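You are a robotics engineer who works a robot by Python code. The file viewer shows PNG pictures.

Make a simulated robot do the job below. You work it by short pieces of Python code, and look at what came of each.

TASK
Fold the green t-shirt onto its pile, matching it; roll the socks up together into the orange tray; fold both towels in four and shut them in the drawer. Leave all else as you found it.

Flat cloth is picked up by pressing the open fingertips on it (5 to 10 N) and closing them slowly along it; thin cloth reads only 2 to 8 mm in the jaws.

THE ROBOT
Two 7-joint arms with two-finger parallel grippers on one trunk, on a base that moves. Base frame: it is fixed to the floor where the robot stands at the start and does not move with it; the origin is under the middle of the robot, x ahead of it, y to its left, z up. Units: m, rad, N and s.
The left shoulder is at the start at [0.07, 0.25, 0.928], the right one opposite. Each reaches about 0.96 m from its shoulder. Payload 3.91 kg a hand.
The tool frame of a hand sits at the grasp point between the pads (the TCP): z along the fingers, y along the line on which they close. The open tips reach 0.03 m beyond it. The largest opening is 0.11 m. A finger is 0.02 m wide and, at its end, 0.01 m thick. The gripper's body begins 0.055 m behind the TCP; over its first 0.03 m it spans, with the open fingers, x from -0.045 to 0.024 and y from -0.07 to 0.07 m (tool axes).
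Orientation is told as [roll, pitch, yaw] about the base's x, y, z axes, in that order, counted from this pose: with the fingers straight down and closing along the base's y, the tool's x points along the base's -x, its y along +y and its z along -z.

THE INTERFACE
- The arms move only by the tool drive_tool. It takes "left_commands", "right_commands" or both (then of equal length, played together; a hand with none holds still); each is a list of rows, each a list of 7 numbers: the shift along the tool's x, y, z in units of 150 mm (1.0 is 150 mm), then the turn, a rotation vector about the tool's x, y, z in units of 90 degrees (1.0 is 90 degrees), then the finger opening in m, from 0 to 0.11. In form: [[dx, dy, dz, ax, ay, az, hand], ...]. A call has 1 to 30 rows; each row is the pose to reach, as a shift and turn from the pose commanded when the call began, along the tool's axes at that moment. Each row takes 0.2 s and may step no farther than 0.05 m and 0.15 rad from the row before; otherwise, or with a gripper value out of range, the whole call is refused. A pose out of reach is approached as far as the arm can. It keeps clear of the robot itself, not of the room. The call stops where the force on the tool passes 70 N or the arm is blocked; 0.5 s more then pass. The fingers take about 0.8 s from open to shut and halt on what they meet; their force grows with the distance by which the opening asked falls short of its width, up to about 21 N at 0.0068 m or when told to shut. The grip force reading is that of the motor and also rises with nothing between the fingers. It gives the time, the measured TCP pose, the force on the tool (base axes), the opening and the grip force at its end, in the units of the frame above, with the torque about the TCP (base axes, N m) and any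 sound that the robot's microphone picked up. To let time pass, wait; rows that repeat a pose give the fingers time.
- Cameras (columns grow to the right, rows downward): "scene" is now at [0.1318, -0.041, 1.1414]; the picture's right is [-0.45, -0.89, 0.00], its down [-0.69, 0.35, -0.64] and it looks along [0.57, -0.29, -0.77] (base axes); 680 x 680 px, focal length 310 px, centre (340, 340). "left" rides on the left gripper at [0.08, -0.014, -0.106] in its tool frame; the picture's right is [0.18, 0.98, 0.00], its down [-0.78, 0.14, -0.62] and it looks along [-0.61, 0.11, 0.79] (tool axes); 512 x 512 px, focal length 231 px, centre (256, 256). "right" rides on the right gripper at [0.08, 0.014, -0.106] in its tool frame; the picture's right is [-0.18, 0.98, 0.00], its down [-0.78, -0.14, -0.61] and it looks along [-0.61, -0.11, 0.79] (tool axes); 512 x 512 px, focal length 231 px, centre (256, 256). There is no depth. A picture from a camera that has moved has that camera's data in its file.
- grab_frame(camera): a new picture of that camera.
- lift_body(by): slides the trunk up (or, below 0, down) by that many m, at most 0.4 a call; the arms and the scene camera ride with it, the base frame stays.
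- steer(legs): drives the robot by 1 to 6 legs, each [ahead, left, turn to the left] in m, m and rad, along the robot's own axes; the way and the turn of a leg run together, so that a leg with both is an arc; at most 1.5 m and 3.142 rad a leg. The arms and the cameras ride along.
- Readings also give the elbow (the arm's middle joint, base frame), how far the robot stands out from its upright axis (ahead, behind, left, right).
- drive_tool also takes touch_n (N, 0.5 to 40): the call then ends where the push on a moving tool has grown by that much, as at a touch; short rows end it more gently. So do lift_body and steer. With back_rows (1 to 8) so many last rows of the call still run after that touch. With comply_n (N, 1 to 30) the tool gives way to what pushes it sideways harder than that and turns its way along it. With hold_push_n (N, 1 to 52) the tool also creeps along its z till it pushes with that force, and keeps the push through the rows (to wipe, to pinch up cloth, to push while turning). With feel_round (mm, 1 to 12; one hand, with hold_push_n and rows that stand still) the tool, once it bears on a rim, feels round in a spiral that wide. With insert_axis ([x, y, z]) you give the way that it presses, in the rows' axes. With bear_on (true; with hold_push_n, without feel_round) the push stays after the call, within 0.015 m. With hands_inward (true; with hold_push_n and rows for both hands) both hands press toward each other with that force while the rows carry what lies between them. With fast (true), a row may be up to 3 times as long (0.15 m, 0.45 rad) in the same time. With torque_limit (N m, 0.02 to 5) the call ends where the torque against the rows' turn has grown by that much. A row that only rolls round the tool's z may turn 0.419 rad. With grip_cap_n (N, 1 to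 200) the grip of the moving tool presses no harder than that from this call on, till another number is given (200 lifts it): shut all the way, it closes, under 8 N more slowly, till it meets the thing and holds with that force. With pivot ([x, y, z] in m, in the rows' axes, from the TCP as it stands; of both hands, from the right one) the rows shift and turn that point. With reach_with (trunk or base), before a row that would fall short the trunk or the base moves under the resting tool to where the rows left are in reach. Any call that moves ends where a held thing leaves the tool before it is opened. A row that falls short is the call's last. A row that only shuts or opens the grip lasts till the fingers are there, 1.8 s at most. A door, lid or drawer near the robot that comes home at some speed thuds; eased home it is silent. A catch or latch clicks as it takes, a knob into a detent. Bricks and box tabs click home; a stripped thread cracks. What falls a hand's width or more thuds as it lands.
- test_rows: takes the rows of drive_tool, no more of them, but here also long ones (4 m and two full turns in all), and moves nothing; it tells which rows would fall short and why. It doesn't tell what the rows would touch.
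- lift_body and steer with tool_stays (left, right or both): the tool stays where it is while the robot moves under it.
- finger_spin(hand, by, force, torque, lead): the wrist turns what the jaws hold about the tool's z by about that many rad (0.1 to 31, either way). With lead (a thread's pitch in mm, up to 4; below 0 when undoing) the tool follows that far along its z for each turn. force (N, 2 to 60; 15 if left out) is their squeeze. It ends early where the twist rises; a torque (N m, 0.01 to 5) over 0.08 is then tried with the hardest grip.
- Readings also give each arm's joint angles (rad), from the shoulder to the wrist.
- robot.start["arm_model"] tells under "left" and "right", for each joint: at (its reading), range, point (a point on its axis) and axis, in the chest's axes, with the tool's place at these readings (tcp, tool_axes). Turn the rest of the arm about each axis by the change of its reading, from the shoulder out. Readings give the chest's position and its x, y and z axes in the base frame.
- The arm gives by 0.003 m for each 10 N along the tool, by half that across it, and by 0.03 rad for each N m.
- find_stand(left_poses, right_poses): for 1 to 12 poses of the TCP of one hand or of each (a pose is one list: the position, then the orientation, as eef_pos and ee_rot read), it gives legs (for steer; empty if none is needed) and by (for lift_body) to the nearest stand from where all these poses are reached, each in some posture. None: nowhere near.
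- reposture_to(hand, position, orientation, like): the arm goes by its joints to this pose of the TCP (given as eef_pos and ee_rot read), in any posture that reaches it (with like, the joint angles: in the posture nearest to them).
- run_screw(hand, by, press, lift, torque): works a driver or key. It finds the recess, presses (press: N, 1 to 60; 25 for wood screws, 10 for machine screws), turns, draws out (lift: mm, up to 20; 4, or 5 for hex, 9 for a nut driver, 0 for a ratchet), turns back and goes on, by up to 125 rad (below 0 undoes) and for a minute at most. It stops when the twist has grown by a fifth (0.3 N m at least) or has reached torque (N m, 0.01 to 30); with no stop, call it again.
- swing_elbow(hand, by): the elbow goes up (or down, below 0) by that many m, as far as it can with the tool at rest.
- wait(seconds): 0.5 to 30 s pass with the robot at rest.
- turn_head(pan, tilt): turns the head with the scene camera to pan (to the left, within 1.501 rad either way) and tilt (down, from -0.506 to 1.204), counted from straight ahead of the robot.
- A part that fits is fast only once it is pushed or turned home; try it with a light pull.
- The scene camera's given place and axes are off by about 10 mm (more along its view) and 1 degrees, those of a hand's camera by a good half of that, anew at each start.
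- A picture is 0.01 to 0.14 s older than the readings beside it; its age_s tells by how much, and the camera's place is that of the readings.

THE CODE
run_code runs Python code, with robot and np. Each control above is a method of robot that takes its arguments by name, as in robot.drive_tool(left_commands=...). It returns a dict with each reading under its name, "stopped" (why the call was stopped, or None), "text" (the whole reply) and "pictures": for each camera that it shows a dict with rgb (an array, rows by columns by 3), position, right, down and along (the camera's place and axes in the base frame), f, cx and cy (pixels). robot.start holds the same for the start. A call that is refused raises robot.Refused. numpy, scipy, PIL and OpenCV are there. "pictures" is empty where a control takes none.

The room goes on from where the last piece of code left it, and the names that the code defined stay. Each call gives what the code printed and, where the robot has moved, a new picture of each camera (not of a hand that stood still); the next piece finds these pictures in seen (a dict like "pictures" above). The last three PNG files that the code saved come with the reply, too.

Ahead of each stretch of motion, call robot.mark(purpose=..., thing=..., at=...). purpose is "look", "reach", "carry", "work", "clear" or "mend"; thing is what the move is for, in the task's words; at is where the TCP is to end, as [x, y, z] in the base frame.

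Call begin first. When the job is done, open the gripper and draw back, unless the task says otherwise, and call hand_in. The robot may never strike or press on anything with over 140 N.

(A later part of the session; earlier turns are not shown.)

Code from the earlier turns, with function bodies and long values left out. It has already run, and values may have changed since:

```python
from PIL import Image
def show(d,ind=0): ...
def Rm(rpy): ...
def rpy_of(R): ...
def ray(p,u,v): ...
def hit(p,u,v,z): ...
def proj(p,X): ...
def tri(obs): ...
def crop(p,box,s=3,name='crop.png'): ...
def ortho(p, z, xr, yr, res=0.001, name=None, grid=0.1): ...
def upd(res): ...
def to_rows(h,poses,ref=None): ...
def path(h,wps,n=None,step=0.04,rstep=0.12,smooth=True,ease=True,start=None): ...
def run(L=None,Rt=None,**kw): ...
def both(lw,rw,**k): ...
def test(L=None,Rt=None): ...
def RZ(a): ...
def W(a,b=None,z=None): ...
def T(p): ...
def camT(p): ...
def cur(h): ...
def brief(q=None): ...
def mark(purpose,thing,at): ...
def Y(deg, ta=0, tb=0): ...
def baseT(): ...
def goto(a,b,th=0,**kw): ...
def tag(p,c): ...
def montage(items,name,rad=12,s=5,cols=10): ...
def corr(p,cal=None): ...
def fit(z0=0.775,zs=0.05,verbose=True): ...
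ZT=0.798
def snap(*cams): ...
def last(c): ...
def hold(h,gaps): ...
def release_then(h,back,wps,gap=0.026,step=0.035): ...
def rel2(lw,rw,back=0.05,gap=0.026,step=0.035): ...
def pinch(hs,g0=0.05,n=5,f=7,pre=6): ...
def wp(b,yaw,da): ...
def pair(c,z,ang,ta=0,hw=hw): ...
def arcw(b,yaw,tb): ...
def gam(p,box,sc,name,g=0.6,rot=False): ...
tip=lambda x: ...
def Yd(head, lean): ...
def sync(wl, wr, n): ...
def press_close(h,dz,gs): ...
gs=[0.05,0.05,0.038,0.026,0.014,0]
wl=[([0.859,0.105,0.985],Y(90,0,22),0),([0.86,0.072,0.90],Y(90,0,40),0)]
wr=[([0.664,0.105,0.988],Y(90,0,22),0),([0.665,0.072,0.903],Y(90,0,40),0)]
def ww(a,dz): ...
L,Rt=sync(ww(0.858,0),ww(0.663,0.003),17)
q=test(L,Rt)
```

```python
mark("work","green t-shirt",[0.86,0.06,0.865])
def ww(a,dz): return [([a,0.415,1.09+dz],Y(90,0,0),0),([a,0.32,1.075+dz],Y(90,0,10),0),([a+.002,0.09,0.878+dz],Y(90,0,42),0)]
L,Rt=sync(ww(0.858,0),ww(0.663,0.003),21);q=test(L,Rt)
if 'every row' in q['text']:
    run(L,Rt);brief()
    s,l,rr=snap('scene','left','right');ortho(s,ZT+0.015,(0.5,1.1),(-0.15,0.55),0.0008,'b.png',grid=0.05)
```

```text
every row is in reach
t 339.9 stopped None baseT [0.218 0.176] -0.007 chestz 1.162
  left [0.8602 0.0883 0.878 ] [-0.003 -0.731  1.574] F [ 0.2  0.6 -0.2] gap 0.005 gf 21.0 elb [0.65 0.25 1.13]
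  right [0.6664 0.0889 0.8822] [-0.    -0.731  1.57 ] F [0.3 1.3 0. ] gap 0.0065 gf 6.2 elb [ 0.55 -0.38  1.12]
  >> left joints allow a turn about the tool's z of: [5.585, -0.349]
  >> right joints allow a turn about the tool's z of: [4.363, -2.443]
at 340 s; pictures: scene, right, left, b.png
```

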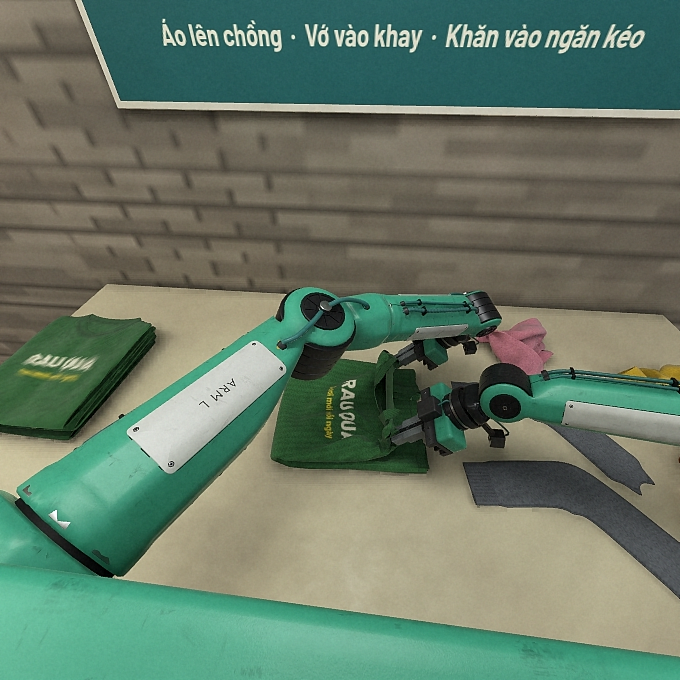

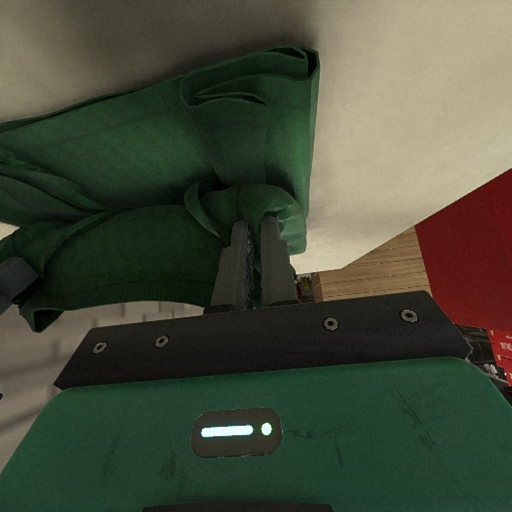

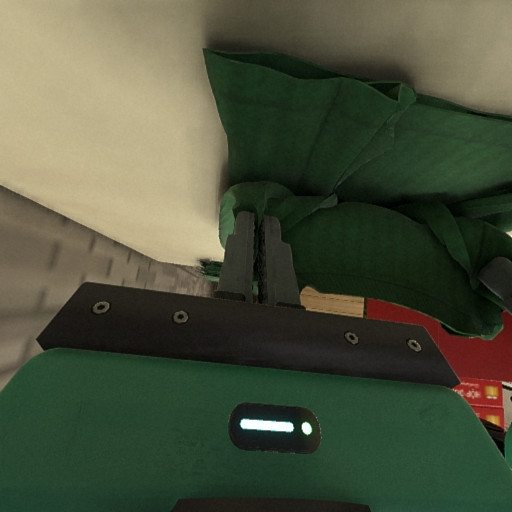

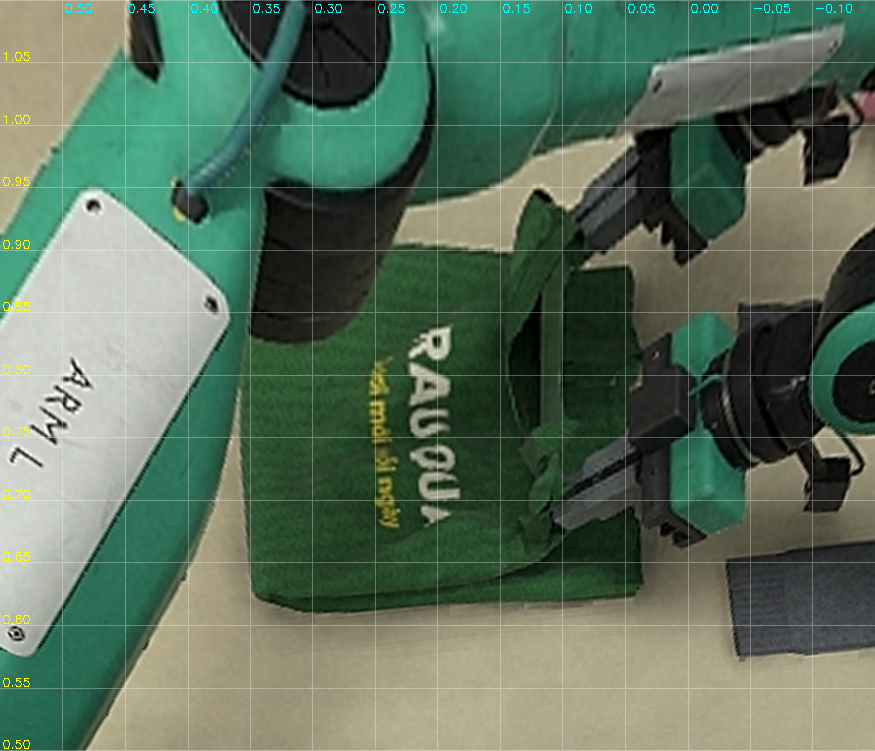

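```python
def ww(a,dz): return [([a,0.055,0.866+dz],Y(90,0,52),0),([a,0.038,0.86+dz],Y(90,0,55),0)]
L,Rt=sync(ww(0.862,0),ww(0.662,0.003),6);q=test(L,Rt)
if 'every row' in q['text']:
    run(L,Rt);brief()
    mark("clear","green t-shirt",[0.86,0.03,0.97])
    L,Rt=rel2([([0.865,-0.02,0.95],Y(90,0,35),0.05),([0.865,0.02,0.98],Y(90,0,10),0.05)],[([0.66,-0.02,0.95],Y(90,0,35),0.05),([0.66,0.02,0.98],Y(90,0,10),0.05)],back=0.055,gap=0.035,step=0.025)
    q=test(L,Rt)
    if 'every row' in q['text']:
        run(L,Rt);brief()
    s,l,rr=snap('scene','left','right');ortho(s,ZT+0.015,(0.5,1.1),(-0.15,0.55),0.0008,'b.png',grid=0.05)
```

```text
left hand would fall short: row 2, 3, 4, 5, 6 (row 2: joint 2, 6 at its end (1 is at the shoulder); short by 0.011 m and 0.052 rad; no clear posture reaches the last pose from here; it does with the base 0.071 m ahead and -0.071 to the left; it does with the tool turned by [-0.314, -0.297, -0.297] rad about the base axes; with reach_with the robot looks for a place from which the rows are in reach)
at 340 s; pictures: scene
```

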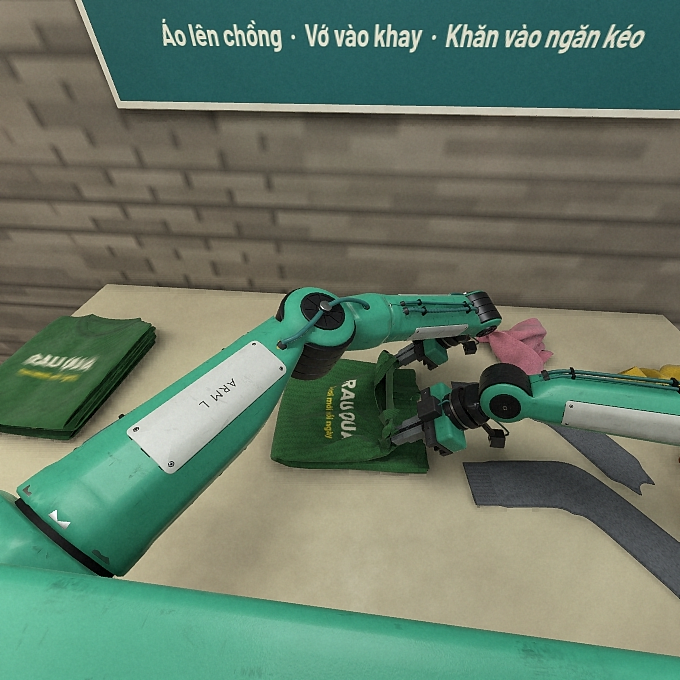

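```python
goto(0.22,-0.03,0,tool_stays='both');brief()
L,Rt=sync(ww(0.862,0),ww(0.662,0.003),6);q=test(L,Rt)
if 'every row' in q['text']:
    run(L,Rt);brief()
    mark("clear","green t-shirt",[0.86,0.03,0.97])
    L,Rt=rel2([([0.865,-0.02,0.95],Y(90,0,35),0.05),([0.865,0.02,0.98],Y(90,0,10),0.05)],[([0.66,-0.02,0.95],Y(90,0,35),0.05),([0.66,0.02,0.98],Y(90,0,10),0.05)],back=0.055,gap=0.035,step=0.025)
    q=test(L,Rt)
    if 'every row' in q['text']:
        run(L,Rt);brief()
s,l,rr=snap('scene','left','right');ortho(s,ZT+0.015,(0.5,1.1),(-0.15,0.55),0.0008,'b.png',grid=0.05)
```

```text
t 344.7 stopped None baseT [ 0.223 -0.029] 0.0 chestz 1.1611
  left [0.86   0.087  0.8778] [ 0.003 -0.731  1.569] F [-0.2  0.3  0.2] gap 0.005 gf 20.9 elb [0.69 0.25 1.18]
  right [0.6663 0.0863 0.8825] [ 0.    -0.731  1.575] F [ 0.2  1.4 -0.2] gap 0.0065 gf 5.9 elb [ 0.67 -0.41  1.08]
every row is in reach
t 346.9 stopped None baseT [ 0.223 -0.029] 0.0 chestz 1.1612
  left [0.8625 0.0383 0.8604] [-0.009 -0.96   1.579] F [-0.8  0.7  0.2] gap 0.005 gf 20.7 elb [0.69 0.17 1.14]
  right [0.6627 0.0374 0.8633] [ 0.    -0.958  1.567] F [1.5 2.3 0.3] gap 0.0065 gf 6.5 elb [ 0.62 -0.48  1.05]
  >> left joints allow a turn about the tool's z of: [5.585, -0.349]
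  >> right joints allow a turn about the tool's z of: [3.84, -5.934]
every row is in reach
t 355.6 stopped None baseT [ 0.223 -0.029] 0.0 chestz 1.1611
  left [0.8666 0.0208 0.9795] [ 0.005 -0.176  1.57 ] F [ 0.5 -0.   0.4] gap 0.0497 gf 0.1 elb [0.68 0.31 1.22]
  right [0.6594 0.0199 0.9793] [ 0.002 -0.178  1.574] F [-0.2  0.4  0.4] gap 0.0497 gf 0.1 elb [ 0.67 -0.38  1.24]
  >> left joints allow a turn about the tool's z of: [5.585, -0.349]
  >> right joints allow a turn about the tool's z of: [2.967, -2.967]
at 356 s; pictures: scene, right, left, b.png
```

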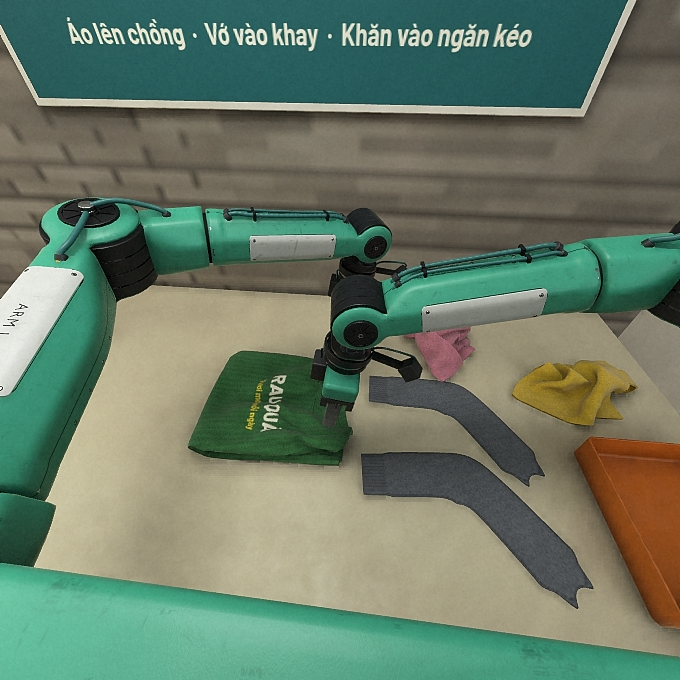

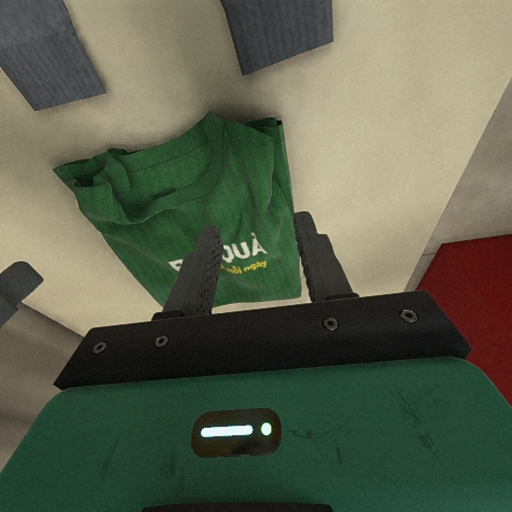

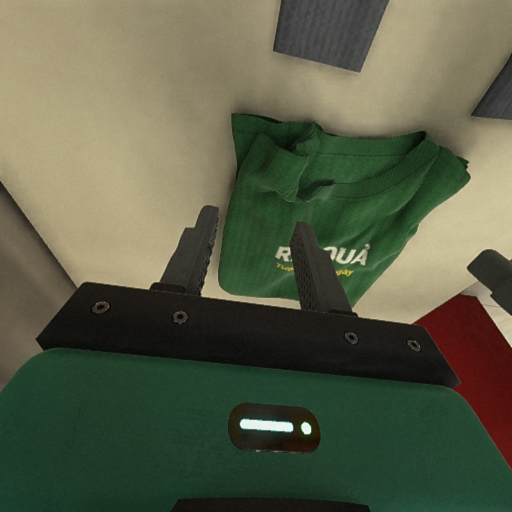

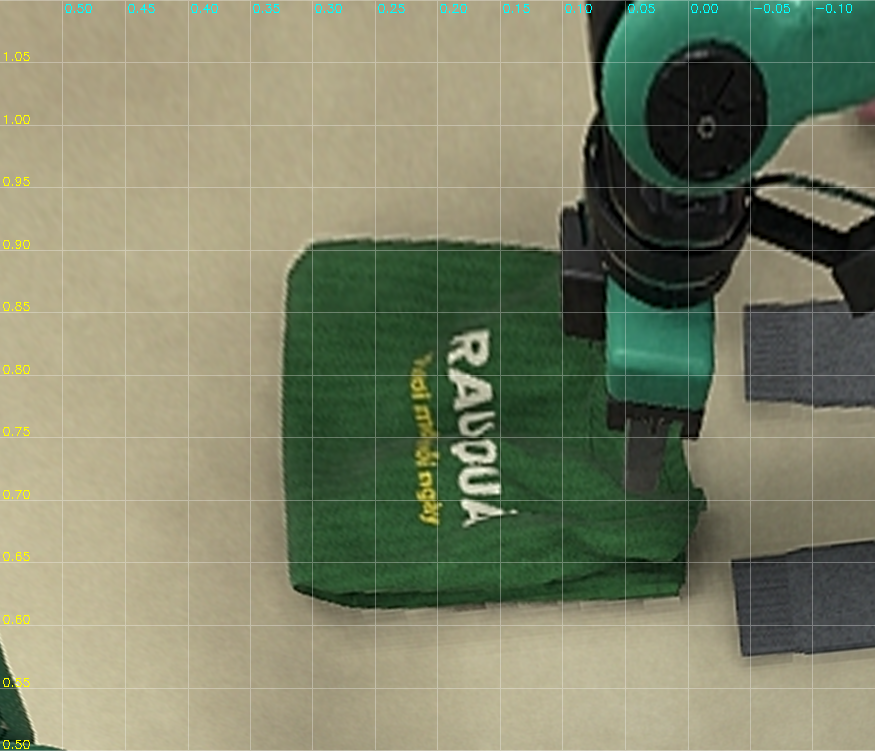

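```python
a=ortho(l,ZT+0.018,(0.58,0.95),(-0.06,0.2),0.0005,grid=0.05);b=ortho(rr,ZT+0.018,(0.58,0.95),(-0.06,0.2),0.0005,grid=0.05)
Image.fromarray((255*(np.hstack([a,b])/255.)**0.65).astype(np.uint8)).save('a.png')
gam(l,(215,100,365,230),8,'b.png',0.55);gam(rr,(40,100,300,260),5,'c.png',0.55)
```

```text
at 356 s; pictures: a.png, b.png, c.png
```

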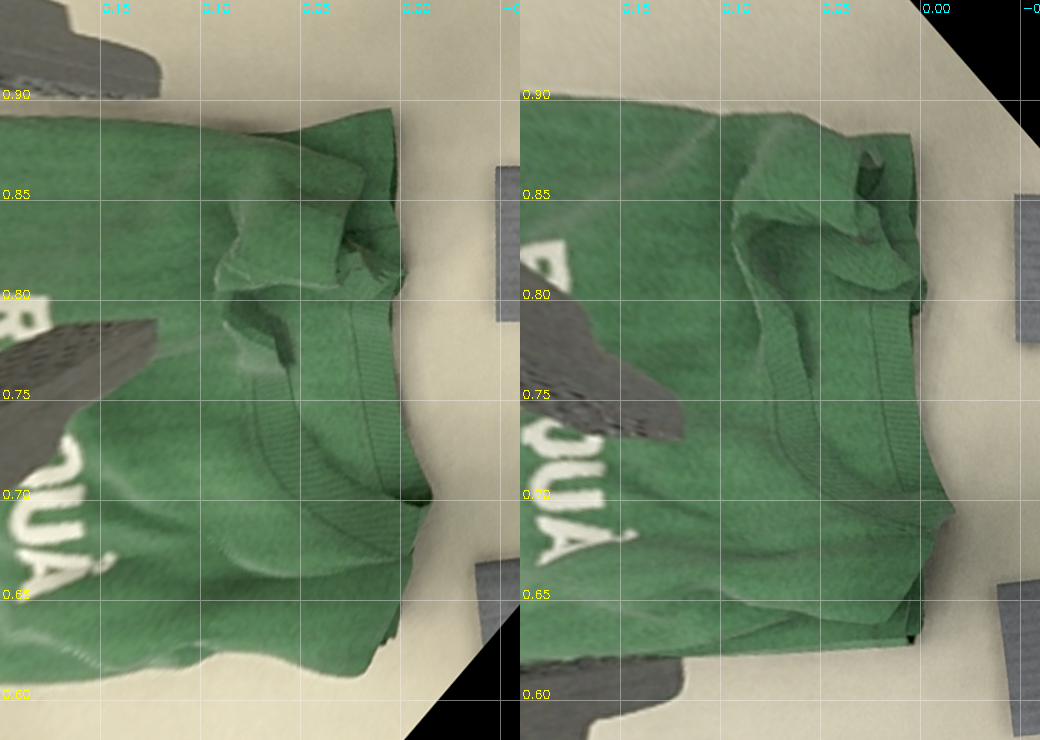

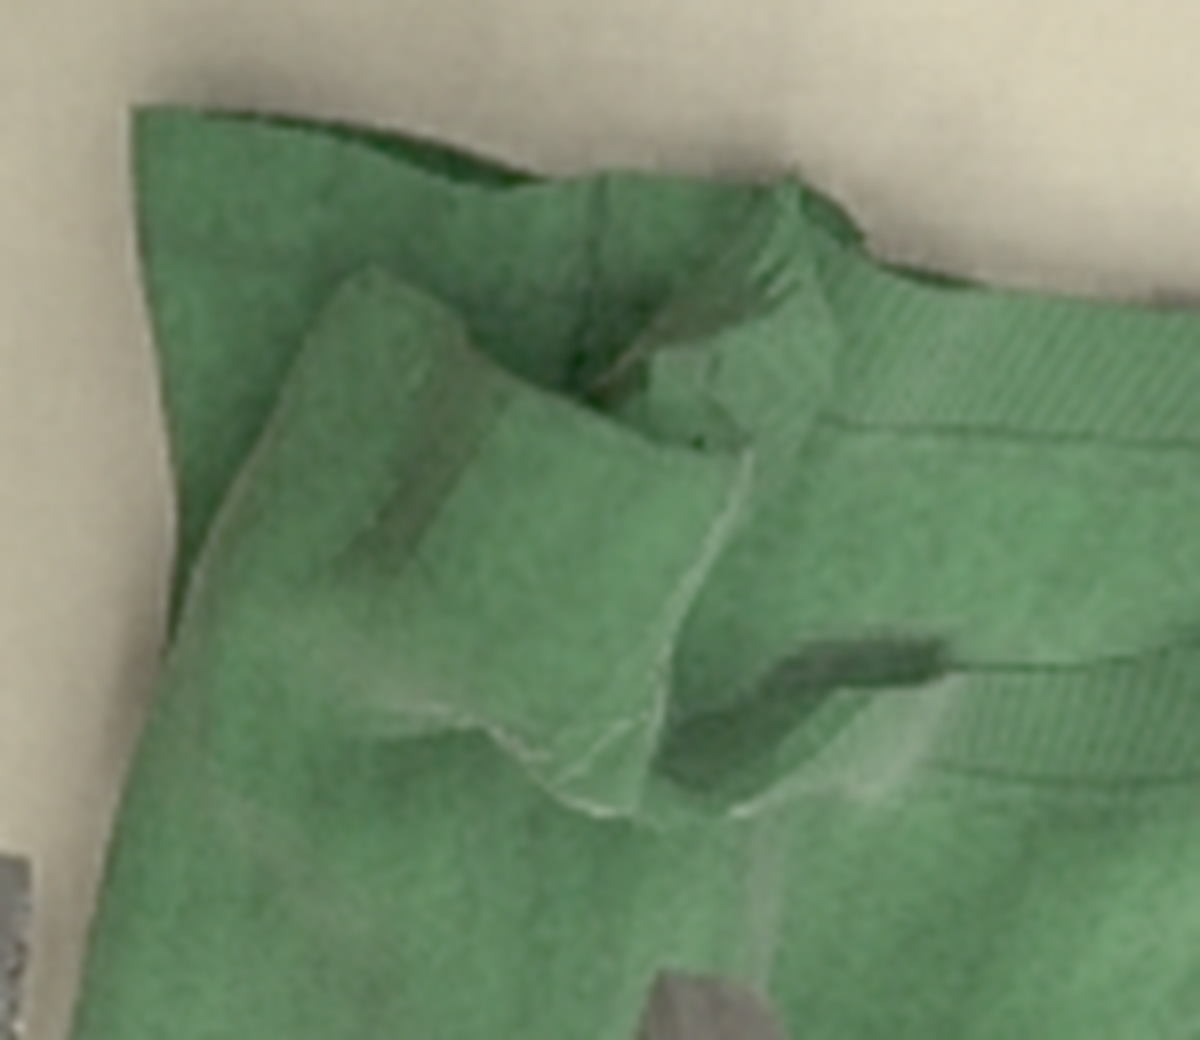

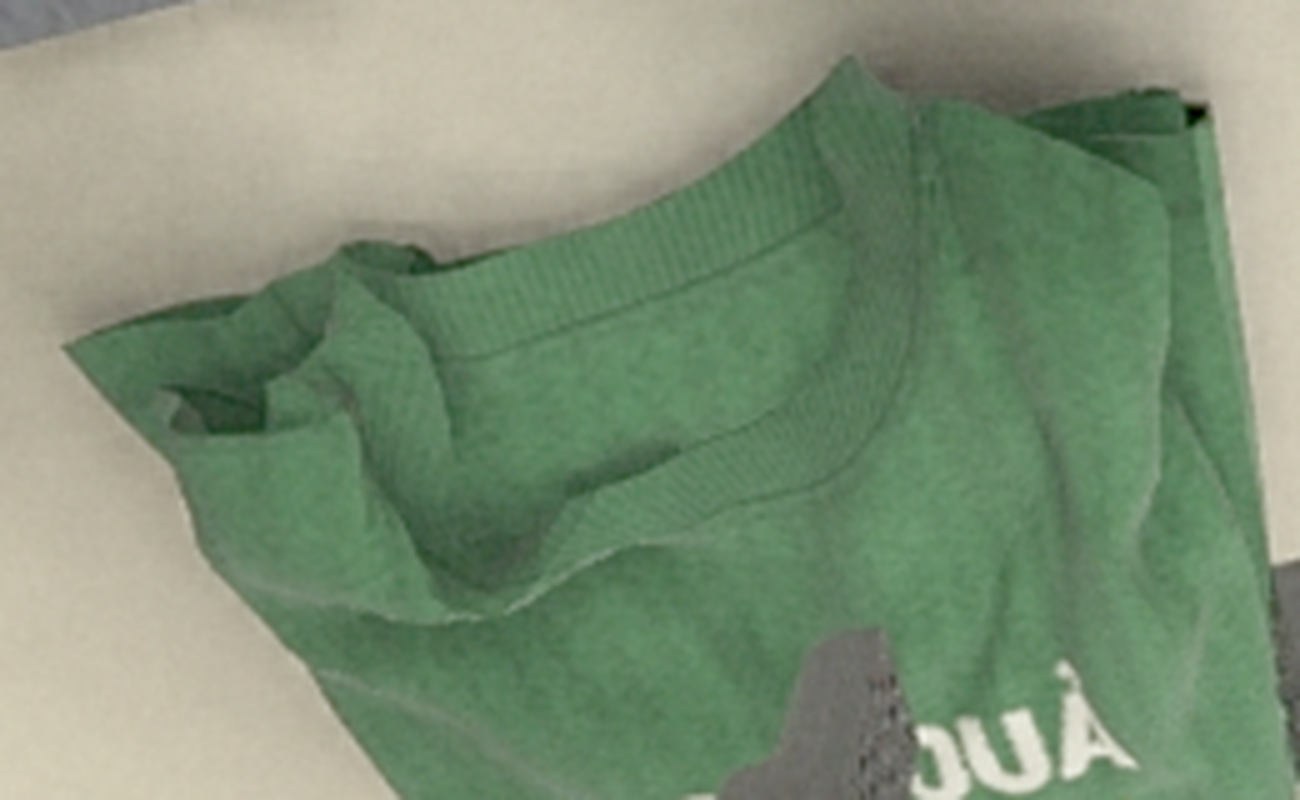

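```python
mark("reach","green t-shirt",[0.662,0.043,0.838])
wl=[([0.85,0.06,0.96],Y(0),0.05),([0.825,0.055,0.93],Y(-90),0.05),([0.822,0.052,0.885],Y(-90),0.05)]
wr=[([0.662,0.04,0.93],Y(90),0.055),([0.664,0.043,0.85],Y(90),0.055)]
L=path('left',wl,rstep=0.135);Rt=path('right',wr,n=len(L));print(len(L))
q=test(L,Rt)
if 'every row' in q['text']:
    run(L,Rt);brief()
    pinch(('right',),g0=0.055,n=5,f=8,pre=8);brief()
    s,l,rr=snap('scene','left','right')
```

```text
26
every row is in reach
t 362.0 stopped None baseT [ 0.223 -0.029] 0.0 chestz 1.1612
  left [0.8219 0.0512 0.8855] [-0.002 -0.002 -1.57 ] F [0.7 0.7 0.5] gap 0.0497 gf 0.0 elb [0.66 0.38 1.15]
  right [0.6642 0.0432 0.85  ] [-0.002 -0.002  1.576] F [-0.4  0.3  0.7] gap 0.0554 gf 0.0 elb [ 0.69 -0.3   1.18]
  >> left joints allow a turn about the tool's z of: [2.443, -3.316]
  >> right joints allow a turn about the tool's z of: [2.793, -3.142]
t 365.8 stopped None baseT [ 0.223 -0.029] 0.0 chestz 1.1612
  left [0.8218 0.0511 0.8852] [-0.002 -0.002 -1.57 ] F [0.6 0.2 0.3] gap 0.0497 gf 0.1 elb [0.66 0.38 1.15]
  right [0.6654 0.0435 0.8363] [-0.003 -0.004  1.567] F [1.1 1.  8.5] gap 0.0076 gf 19.1 elb [ 0.69 -0.3   1.17]
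  >> right joints allow a turn about the tool's z of: [2.793, -3.142]
at 366 s; pictures: scene, right, left
```

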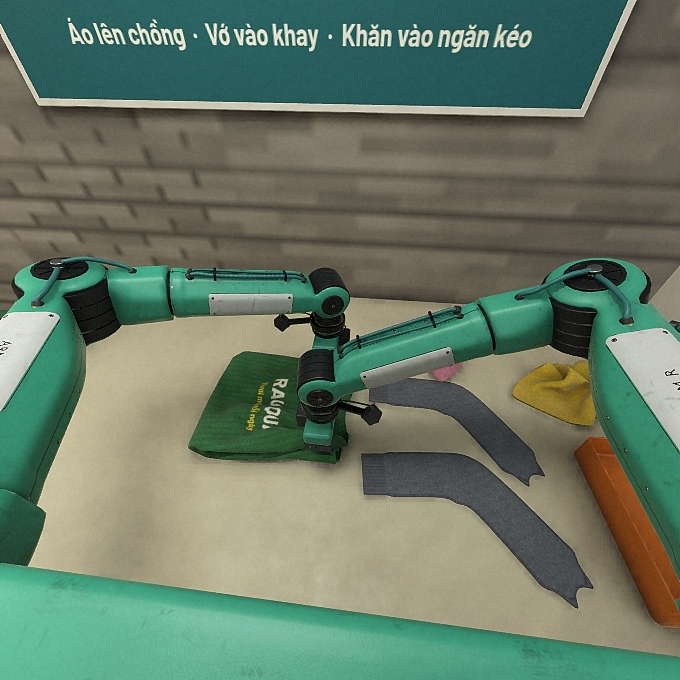

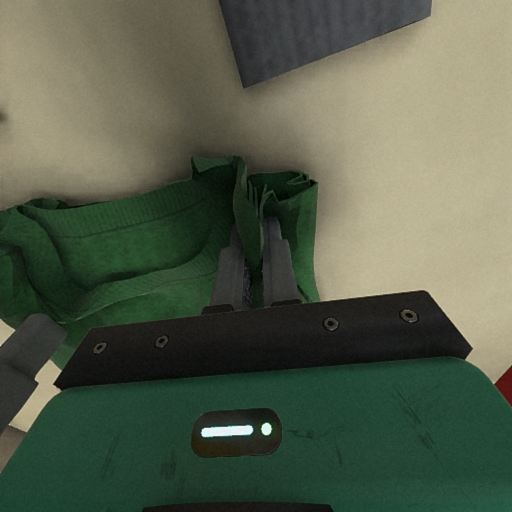

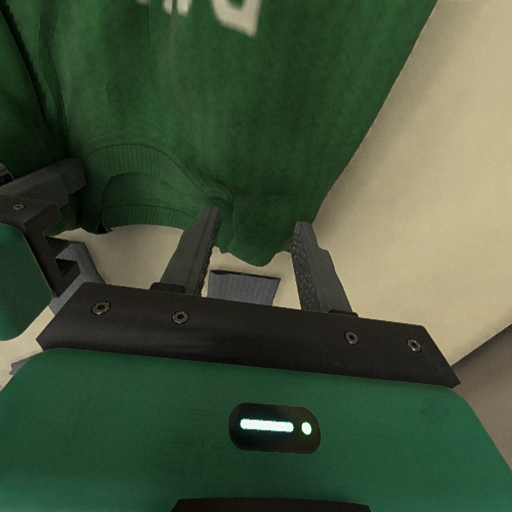

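```python
a=ortho(l,ZT+0.018,(0.65,0.95),(-0.06,0.2),0.0005,grid=0.05);b=ortho(rr,ZT+0.018,(0.65,0.95),(-0.06,0.2),0.0005,grid=0.05)
Image.fromarray((255*(np.hstack([a,b])/255.)**0.6).astype(np.uint8)).save('a.png')
gam(l,(170,130,350,290),6,'b.png',0.5)
```

```text
at 366 s; pictures: a.png, b.png
```

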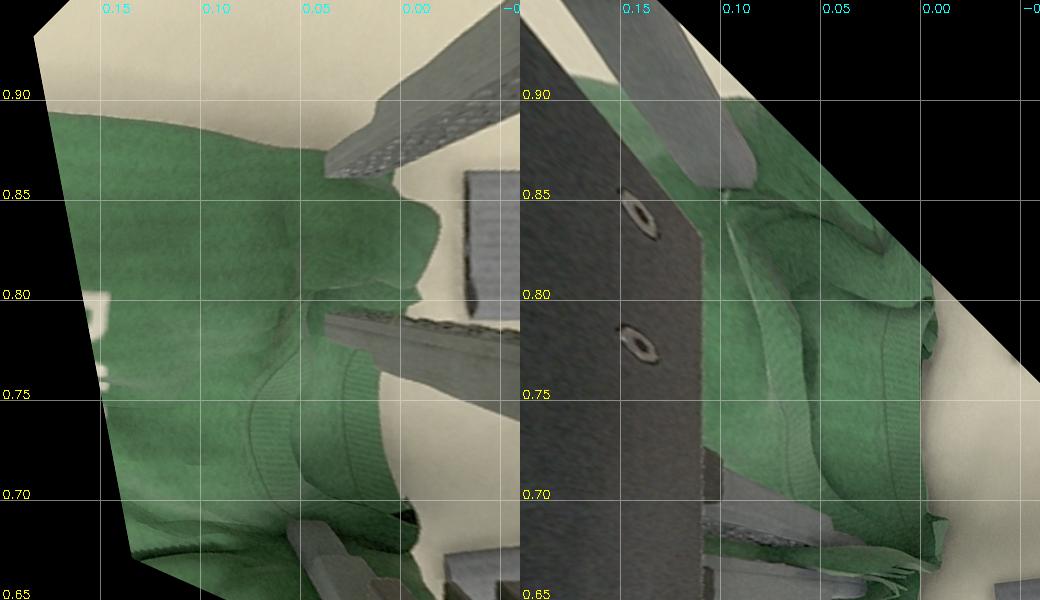

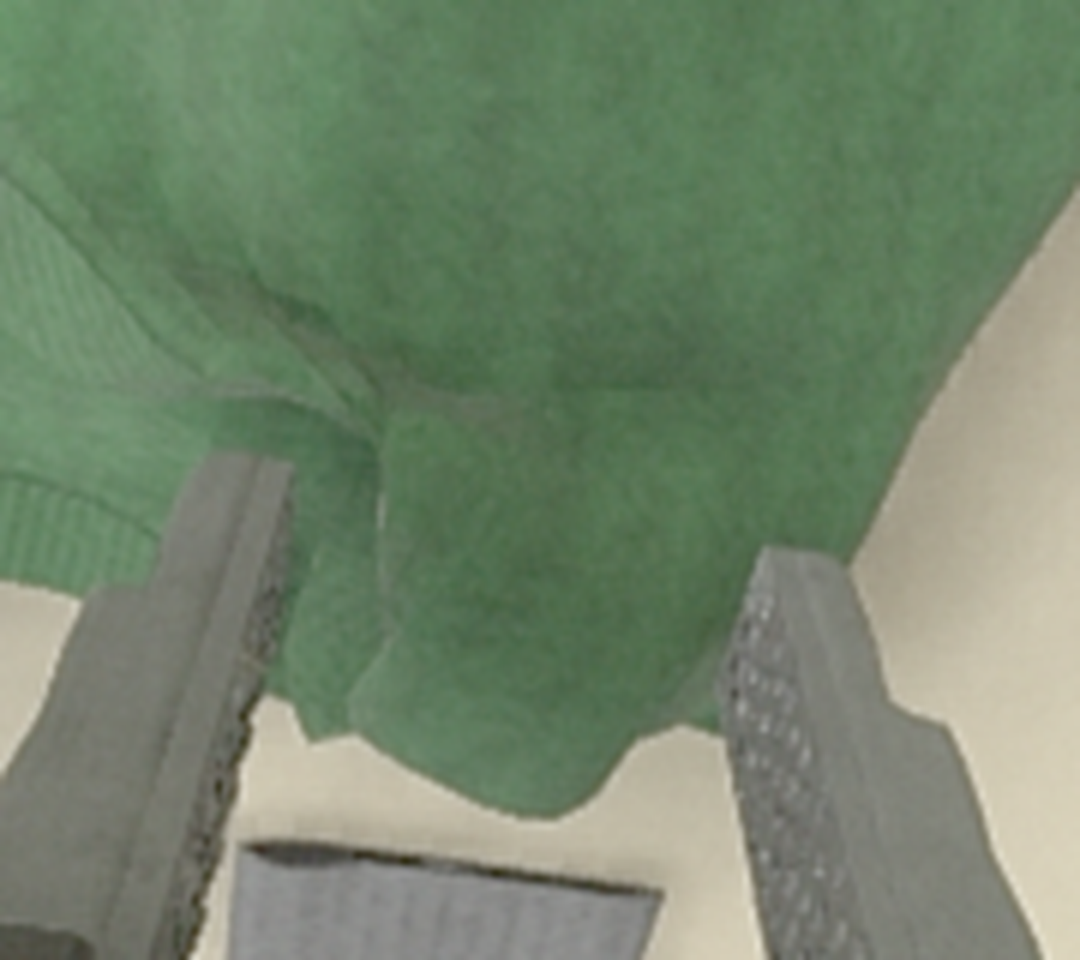

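```python
mark("reach","green t-shirt",[0.838,0.043,0.834])
L=path('left',[([0.808,0.053,0.868],Y(-90),0.05),([0.81,0.052,0.845],None,None),([0.838,0.043,0.842],None,None)],step=0.009)
run(L);brief()
l=snap('left');gam(l,(170,130,350,290),5,'a.png',0.5)
pinch(('left',),g0=0.05,n=5,f=8,pre=5);brief()
mark("carry","green t-shirt",[0.93,0.99,0.895])
L,Rt=both([([0.845,0.046,0.88],Y(-90),0),([0.848,0.075,0.945],Y(-90,0,-15),0)],[([0.663,0.046,0.884],Y(90),0),([0.662,0.075,0.949],Y(90,0,-15),0)],step=0.02)
run(L,Rt);brief()
```

```text
t 368.6 stopped None baseT [ 0.223 -0.029] 0.0 chestz 1.1608
  left [0.8372 0.0425 0.8423] [-0.002 -0.002 -1.57 ] F [-0.4  0.3  0.6] gap 0.0497 gf 0.1 elb [0.67 0.36 1.13]
  right [0.6653 0.0434 0.8364] [-0.003 -0.004  1.567] F [1.5 0.8 8.1] gap 0.0076 gf 20.0 elb [ 0.69 -0.3   1.17]
  >> left joints allow a turn about the tool's z of: [2.443, -3.491]
t 375.9 stopped None baseT [ 0.223 -0.029] 0.0 chestz 1.1608
  left [0.8377 0.0424 0.8345] [ 0.     0.    -1.571] F [-1.8  0.5  7.5] gap 0.0086 gf 8.8 elb [0.67 0.36 1.12]
  right [0.6654 0.0433 0.8364] [-0.005 -0.004  1.565] F [2.2 0.9 7.7] gap 0.0076 gf 20.0 elb [ 0.69 -0.3   1.17]
  >> left joints allow a turn about the tool's z of: [2.443, -3.491]
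t 377.8 stopped None baseT [ 0.223 -0.029] 0.0 chestz 1.1614
  left [0.8462 0.0752 0.9401] [-0.002 -0.262 -1.571] F [-5.4  0.6 -0.3] gap 0.0083 gf 8.4 elb [0.63 0.43 1.15]
  right [0.6623 0.0756 0.9462] [-0.005  0.267  1.57 ] F [ 6.2  0.  -0.8] gap 0.0072 gf 18.3 elb [ 0.68 -0.23  1.24]
  >> left joints allow a turn about the tool's z of: [2.269, -4.014]
  >> right joints allow a turn about the tool's z of: [3.142, -3.142]
at 378 s; pictures: scene, right, left, a.png
```

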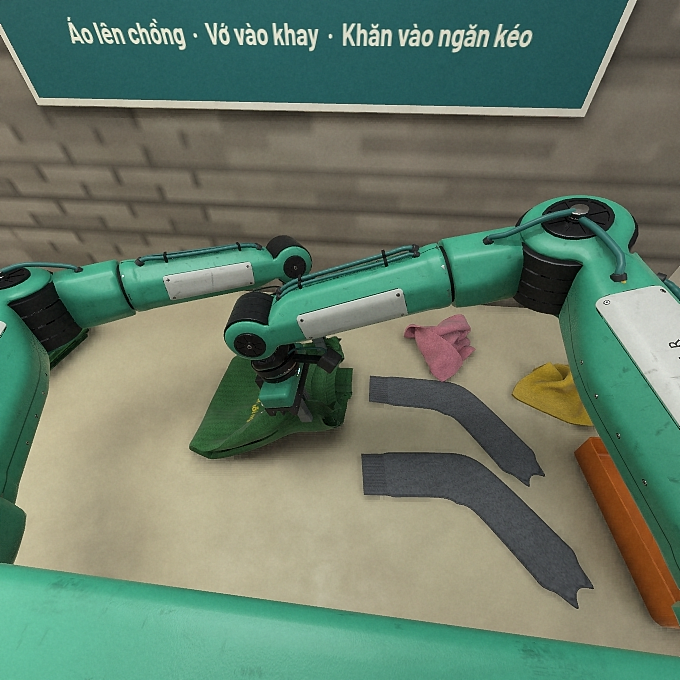

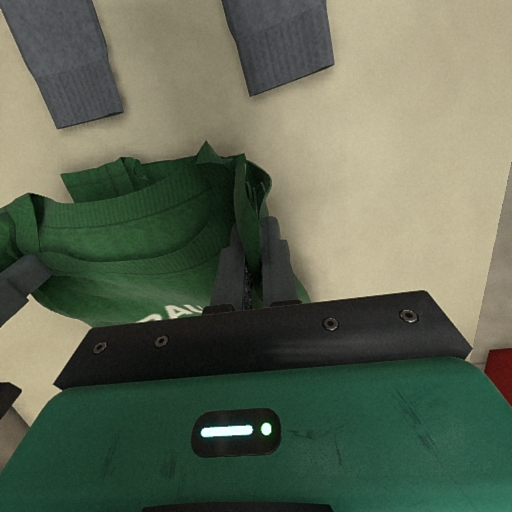

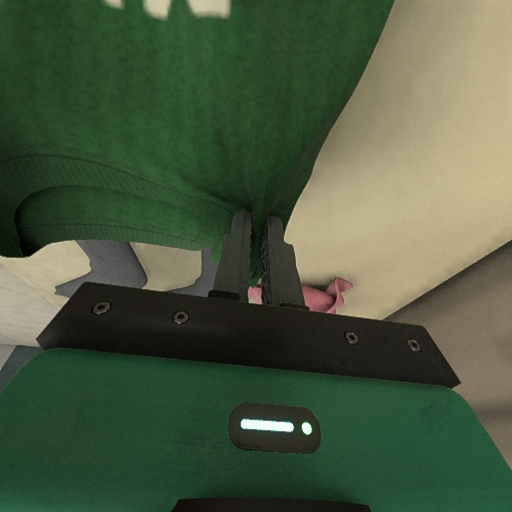

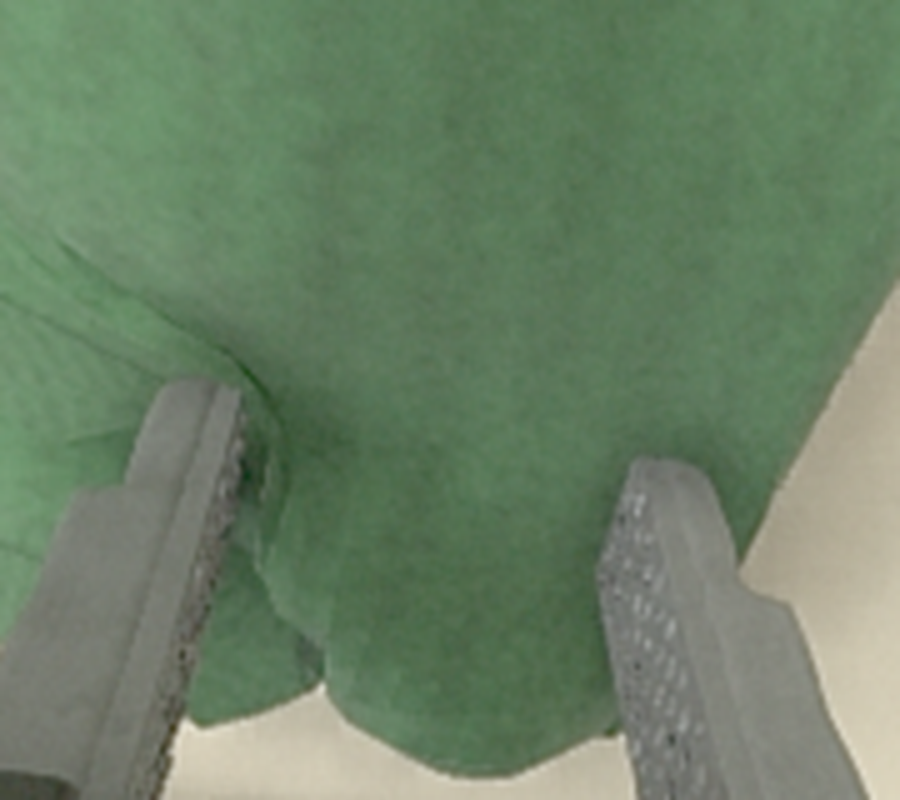

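```python
s=last('scene');l=last('left');rr=last('right')
print(tri([(rr,61.5,173),(s,352,368)]),hit(rr,61.5,173,ZT+.005),hit(rr,72,200,ZT+.005),hit(rr,135,157,ZT+.008))
gam(rr,(0,130,290,330),4,'a.png',0.55);gam(s,(180,330,370,470),6,'b.png',0.55)
```

```text
(array([8.53243184e-01, 2.02531305e-04, 8.37892824e-01]), [array([-2.1,  0.4]), array([-0. ,  0.7])]) [ 0.88162242 -0.00310981  0.803     ] [0.88408113 0.02686455 0.803     ] [ 0.78982312 -0.0039764   0.806     ]
at 378 s; pictures: a.png, b.png
```

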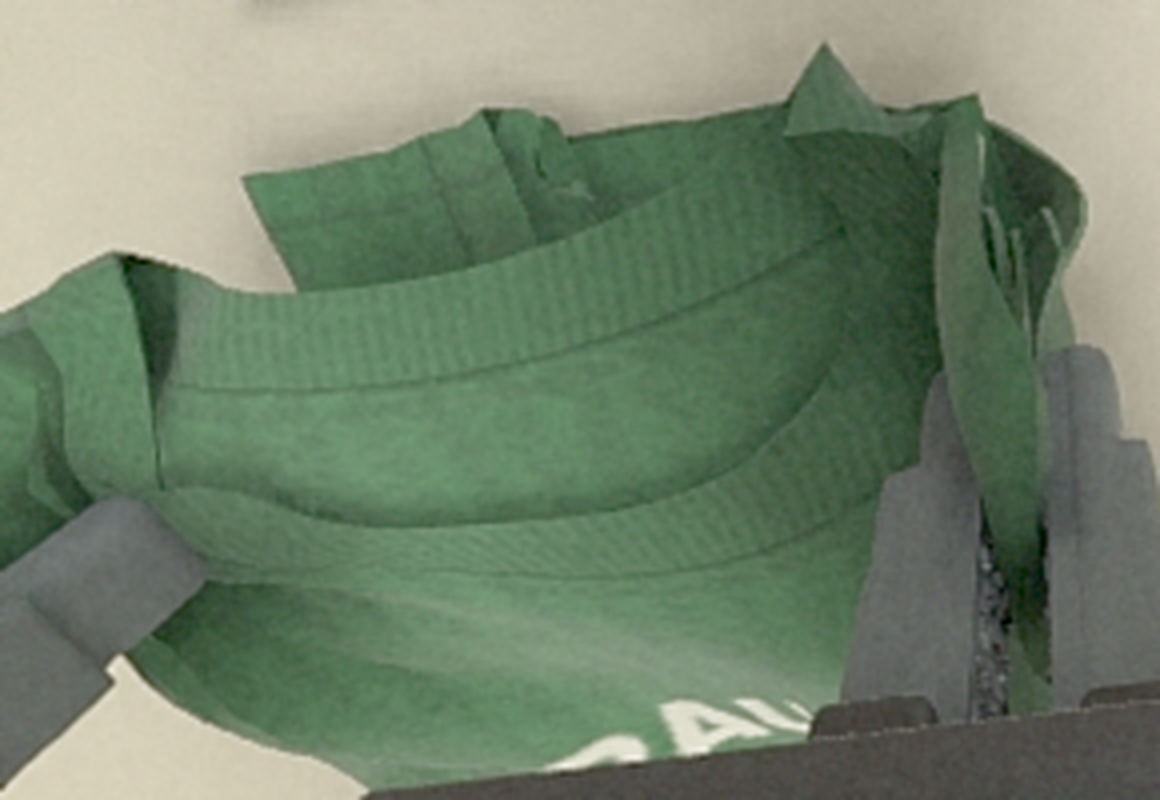

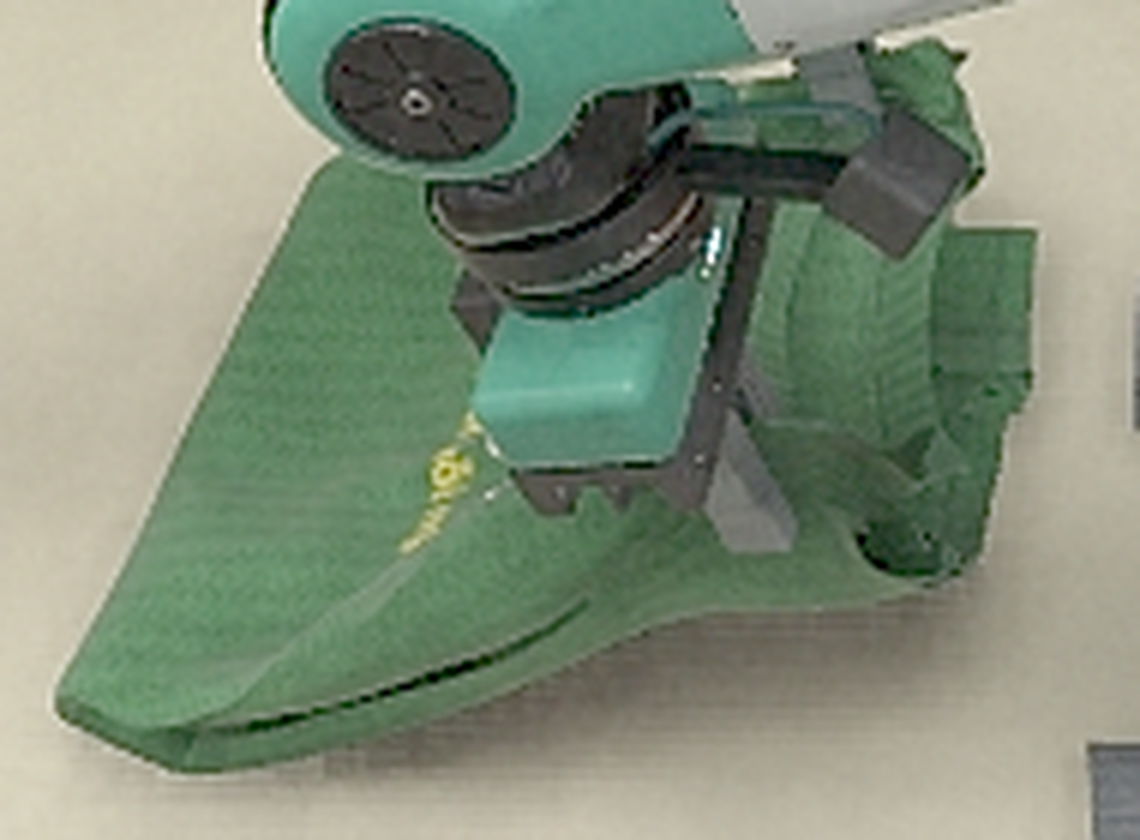

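```python
mark("mend","green t-shirt",[0.85,0.05,0.84])
L,Rt=both([([0.84,0.052,0.89],Y(-90,0,-5),0),([0.838,0.04,0.841],Y(-90),0)],[([0.663,0.052,0.893],Y(90,0,5*-1),0),([0.663,0.04,0.843],Y(90),0)],step=0.018)
run(L,Rt);brief()
pl,Rl,_=cur('left');pr,Rr,_=cur('right')
gs=[0.0,0.0,0.0,0.018,0.03,0.042,0.054];sh=[0,0,0,0.003,0.007,0.011,0.015]
run([(pl+[d,0,0],Rl,g) for g,d in zip(gs,sh)],[(pr-[d,0,0],Rr,g) for g,d in zip(gs,sh)],hold_push_n=2.5);brief()
pl,Rl,_=cur('left');pr,Rr,_=cur('right')
wl=[(pl+[0.003,0,0.06],Y(-90),0.054),([0.90,0.06,0.94],Y(-45),0.054),([0.89,0.06,0.94],Y(0),0.054)]
wr=[(pr+[-0.003,0,0.06],Y(90),0.054),([0.63,0.06,0.94],Y(45),0.054),([0.645,0.06,0.94],Y(0),0.054)]
L,Rt=sync(wl,wr,18);q=test(L,Rt)
if 'every row' in q['text']:
    run(L,Rt);brief()
s,l,rr=snap('scene','left','right')
a=ortho(l,ZT+0.018,(0.58,0.95),(-0.06,0.2),0.0005,grid=0.05);b=ortho(rr,ZT+0.018,(0.58,0.95),(-0.06,0.2),0.0005,grid=0.05)
Image.fromarray((255*(np.hstack([a,b])/255.)**0.65).astype(np.uint8)).save('a.png')
```

```text
t 380.2 stopped None baseT [ 0.223 -0.029] 0.0 chestz 1.1618
  left [0.8388 0.0395 0.8415] [ 0.     0.002 -1.573] F [-2.4  0.6  1. ] gap 0.0083 gf 7.5 elb [0.67 0.36 1.12]
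  right [0.6622 0.0402 0.8441] [0.005 0.    1.577] F [3.2 0.1 1. ] gap 0.0072 gf 18.6 elb [ 0.69 -0.3   1.18]
  >> left joints allow a turn about the tool's z of: [2.443, -3.491]
  >> right joints allow a turn about the tool's z of: [2.793, -3.142]
t 382.1 stopped None baseT [ 0.223 -0.029] 0.0 chestz 1.1618
  left [0.8555 0.0399 0.8401] [ 0.     0.    -1.573] F [0.1 0.5 0.7] gap 0.054 gf 0.2 elb [0.67 0.35 1.12]
  right [0.6454 0.0401 0.8408] [0.005 0.002 1.577] F [0.1 0.5 0.4] gap 0.0544 gf 0.0 elb [ 0.69 -0.3   1.18]
  >> left joints allow a turn about the tool's z of: [2.443, -3.491]
  >> right joints allow a turn about the tool's z of: [2.793, -3.142]
every row is in reach
t 386.8 stopped None baseT [ 0.223 -0.029] 0.0 chestz 1.162
  left [0.8896 0.0603 0.9402] [-0.002 -0.005 -0.002] F [ 0.4 -0.1  0.6] gap 0.054 gf 0.0 elb [0.67 0.36 1.18]
  right [0.6455 0.0593 0.9402] [0.005 0.002 0.001] F [ 0.2  0.3 -0.2] gap 0.0544 gf 0.0 elb [ 0.68 -0.29  1.25]
  >> left joints allow a turn about the tool's z of: [3.84, -1.92]
  >> right joints allow a turn about the tool's z of: [1.571, -4.712]
at 387 s; pictures: scene, right, left, a.png
```

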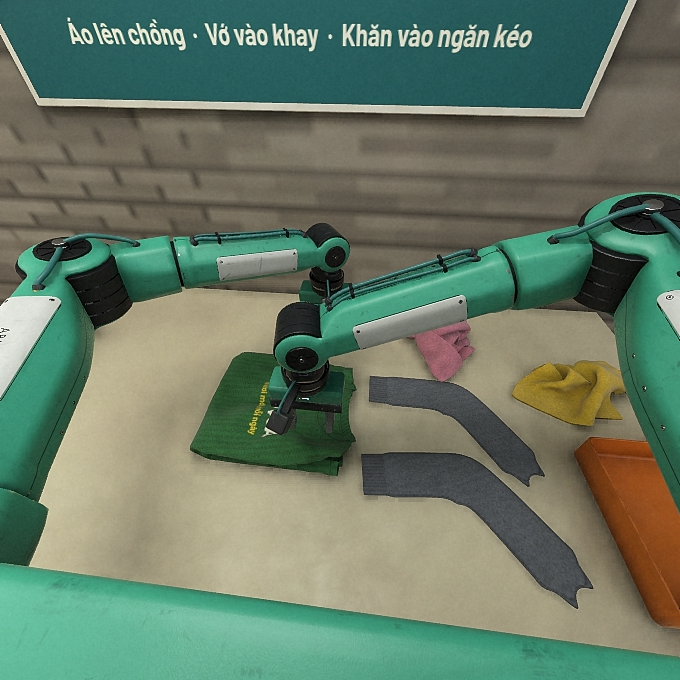

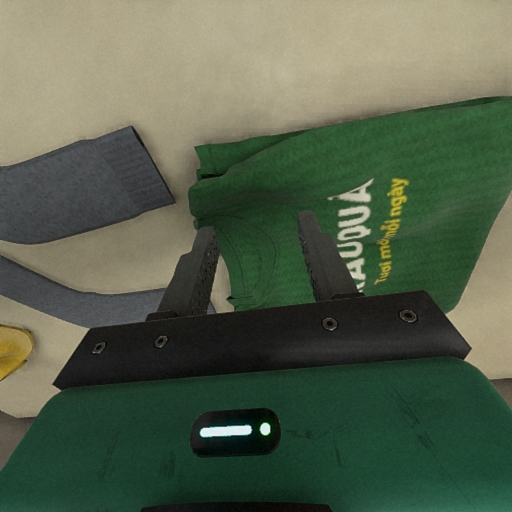

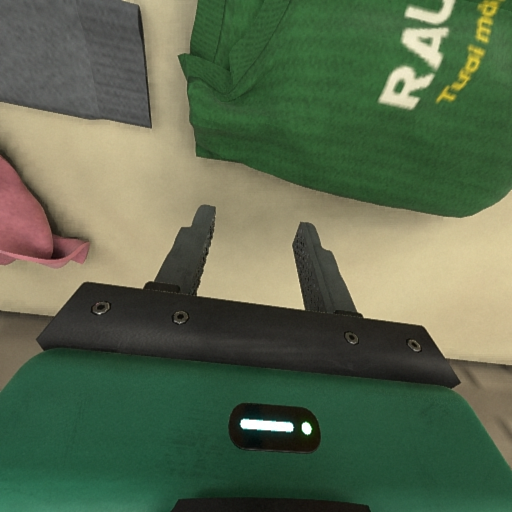

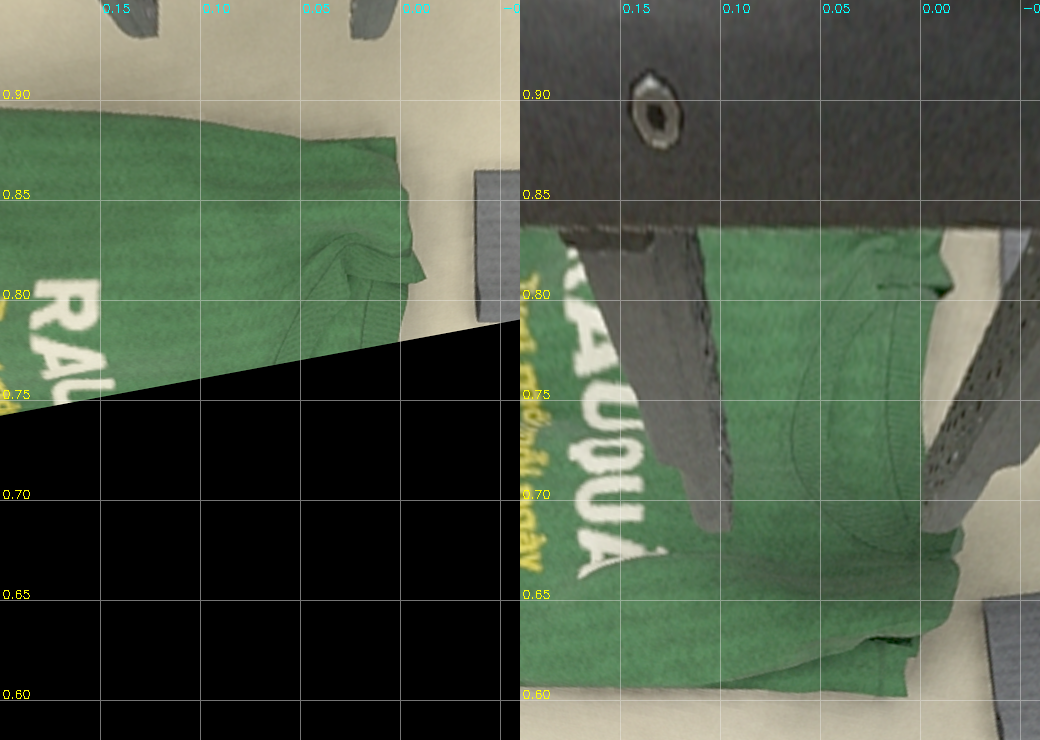

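```python
mark("reach","green t-shirt",[0.856,0.047,0.835])
L,Rt=both([([0.858,0.048,0.89],Y(0),0.052),([0.856,0.047,0.845],Y(0),0.052)],[([0.642,0.051,0.89],Y(0),0.052),([0.642,0.051,0.848],Y(0),0.052)],step=0.02)
run(L,Rt);pinch(('left','right'),g0=0.052,n=5,f=9,pre=8);brief()
mark("carry","green t-shirt",[0.93,0.99,0.895])
L,Rt=both([([0.856,0.05,0.88],Y(0),0),([0.856,0.085,0.95],Y(0),0)],[([0.642,0.054,0.883],Y(0),0),([0.642,0.087,0.953],Y(0),0)],step=0.02)
run(L,Rt);brief()
s,l,rr=snap('scene','left','right')
```

```text
t 397.2 stopped None baseT [ 0.223 -0.029] 0.0 chestz 1.1608
  left [0.8558 0.0466 0.8337] [-0.003  0.002  0.003] F [-0.   0.4  8.9] gap 0.0054 gf 14.6 elb [0.67 0.35 1.12]
  right [0.6422 0.0502 0.8391] [-0.002  0.005  0.001] F [-1.2  0.6  9.1] gap 0.0072 gf 5.3 elb [ 0.69 -0.28  1.19]
  >> left joints allow a turn about the tool's z of: [4.014, -1.92]
  >> right joints allow a turn about the tool's z of: [1.222, -4.712]
t 399.4 stopped None baseT [ 0.223 -0.029] 0.0 chestz 1.1618
  left [0.8555 0.0855 0.9461] [ 0.005 -0.002 -0.004] F [ 0.1  0.8 -0.1] gap 0.005 gf 14.2 elb [0.65 0.4  1.18]
  right [0.6417 0.0878 0.9496] [-0.004 -0.002  0.002] F [-0.1  0.7  0. ] gap 0.004 gf 21.2 elb [ 0.68 -0.26  1.25]
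  >> left joints allow a turn about the tool's z of: [4.014, -1.92]
  >> right joints allow a turn about the tool's z of: [1.571, -4.712]
at 399 s; pictures: scene, right, left
```

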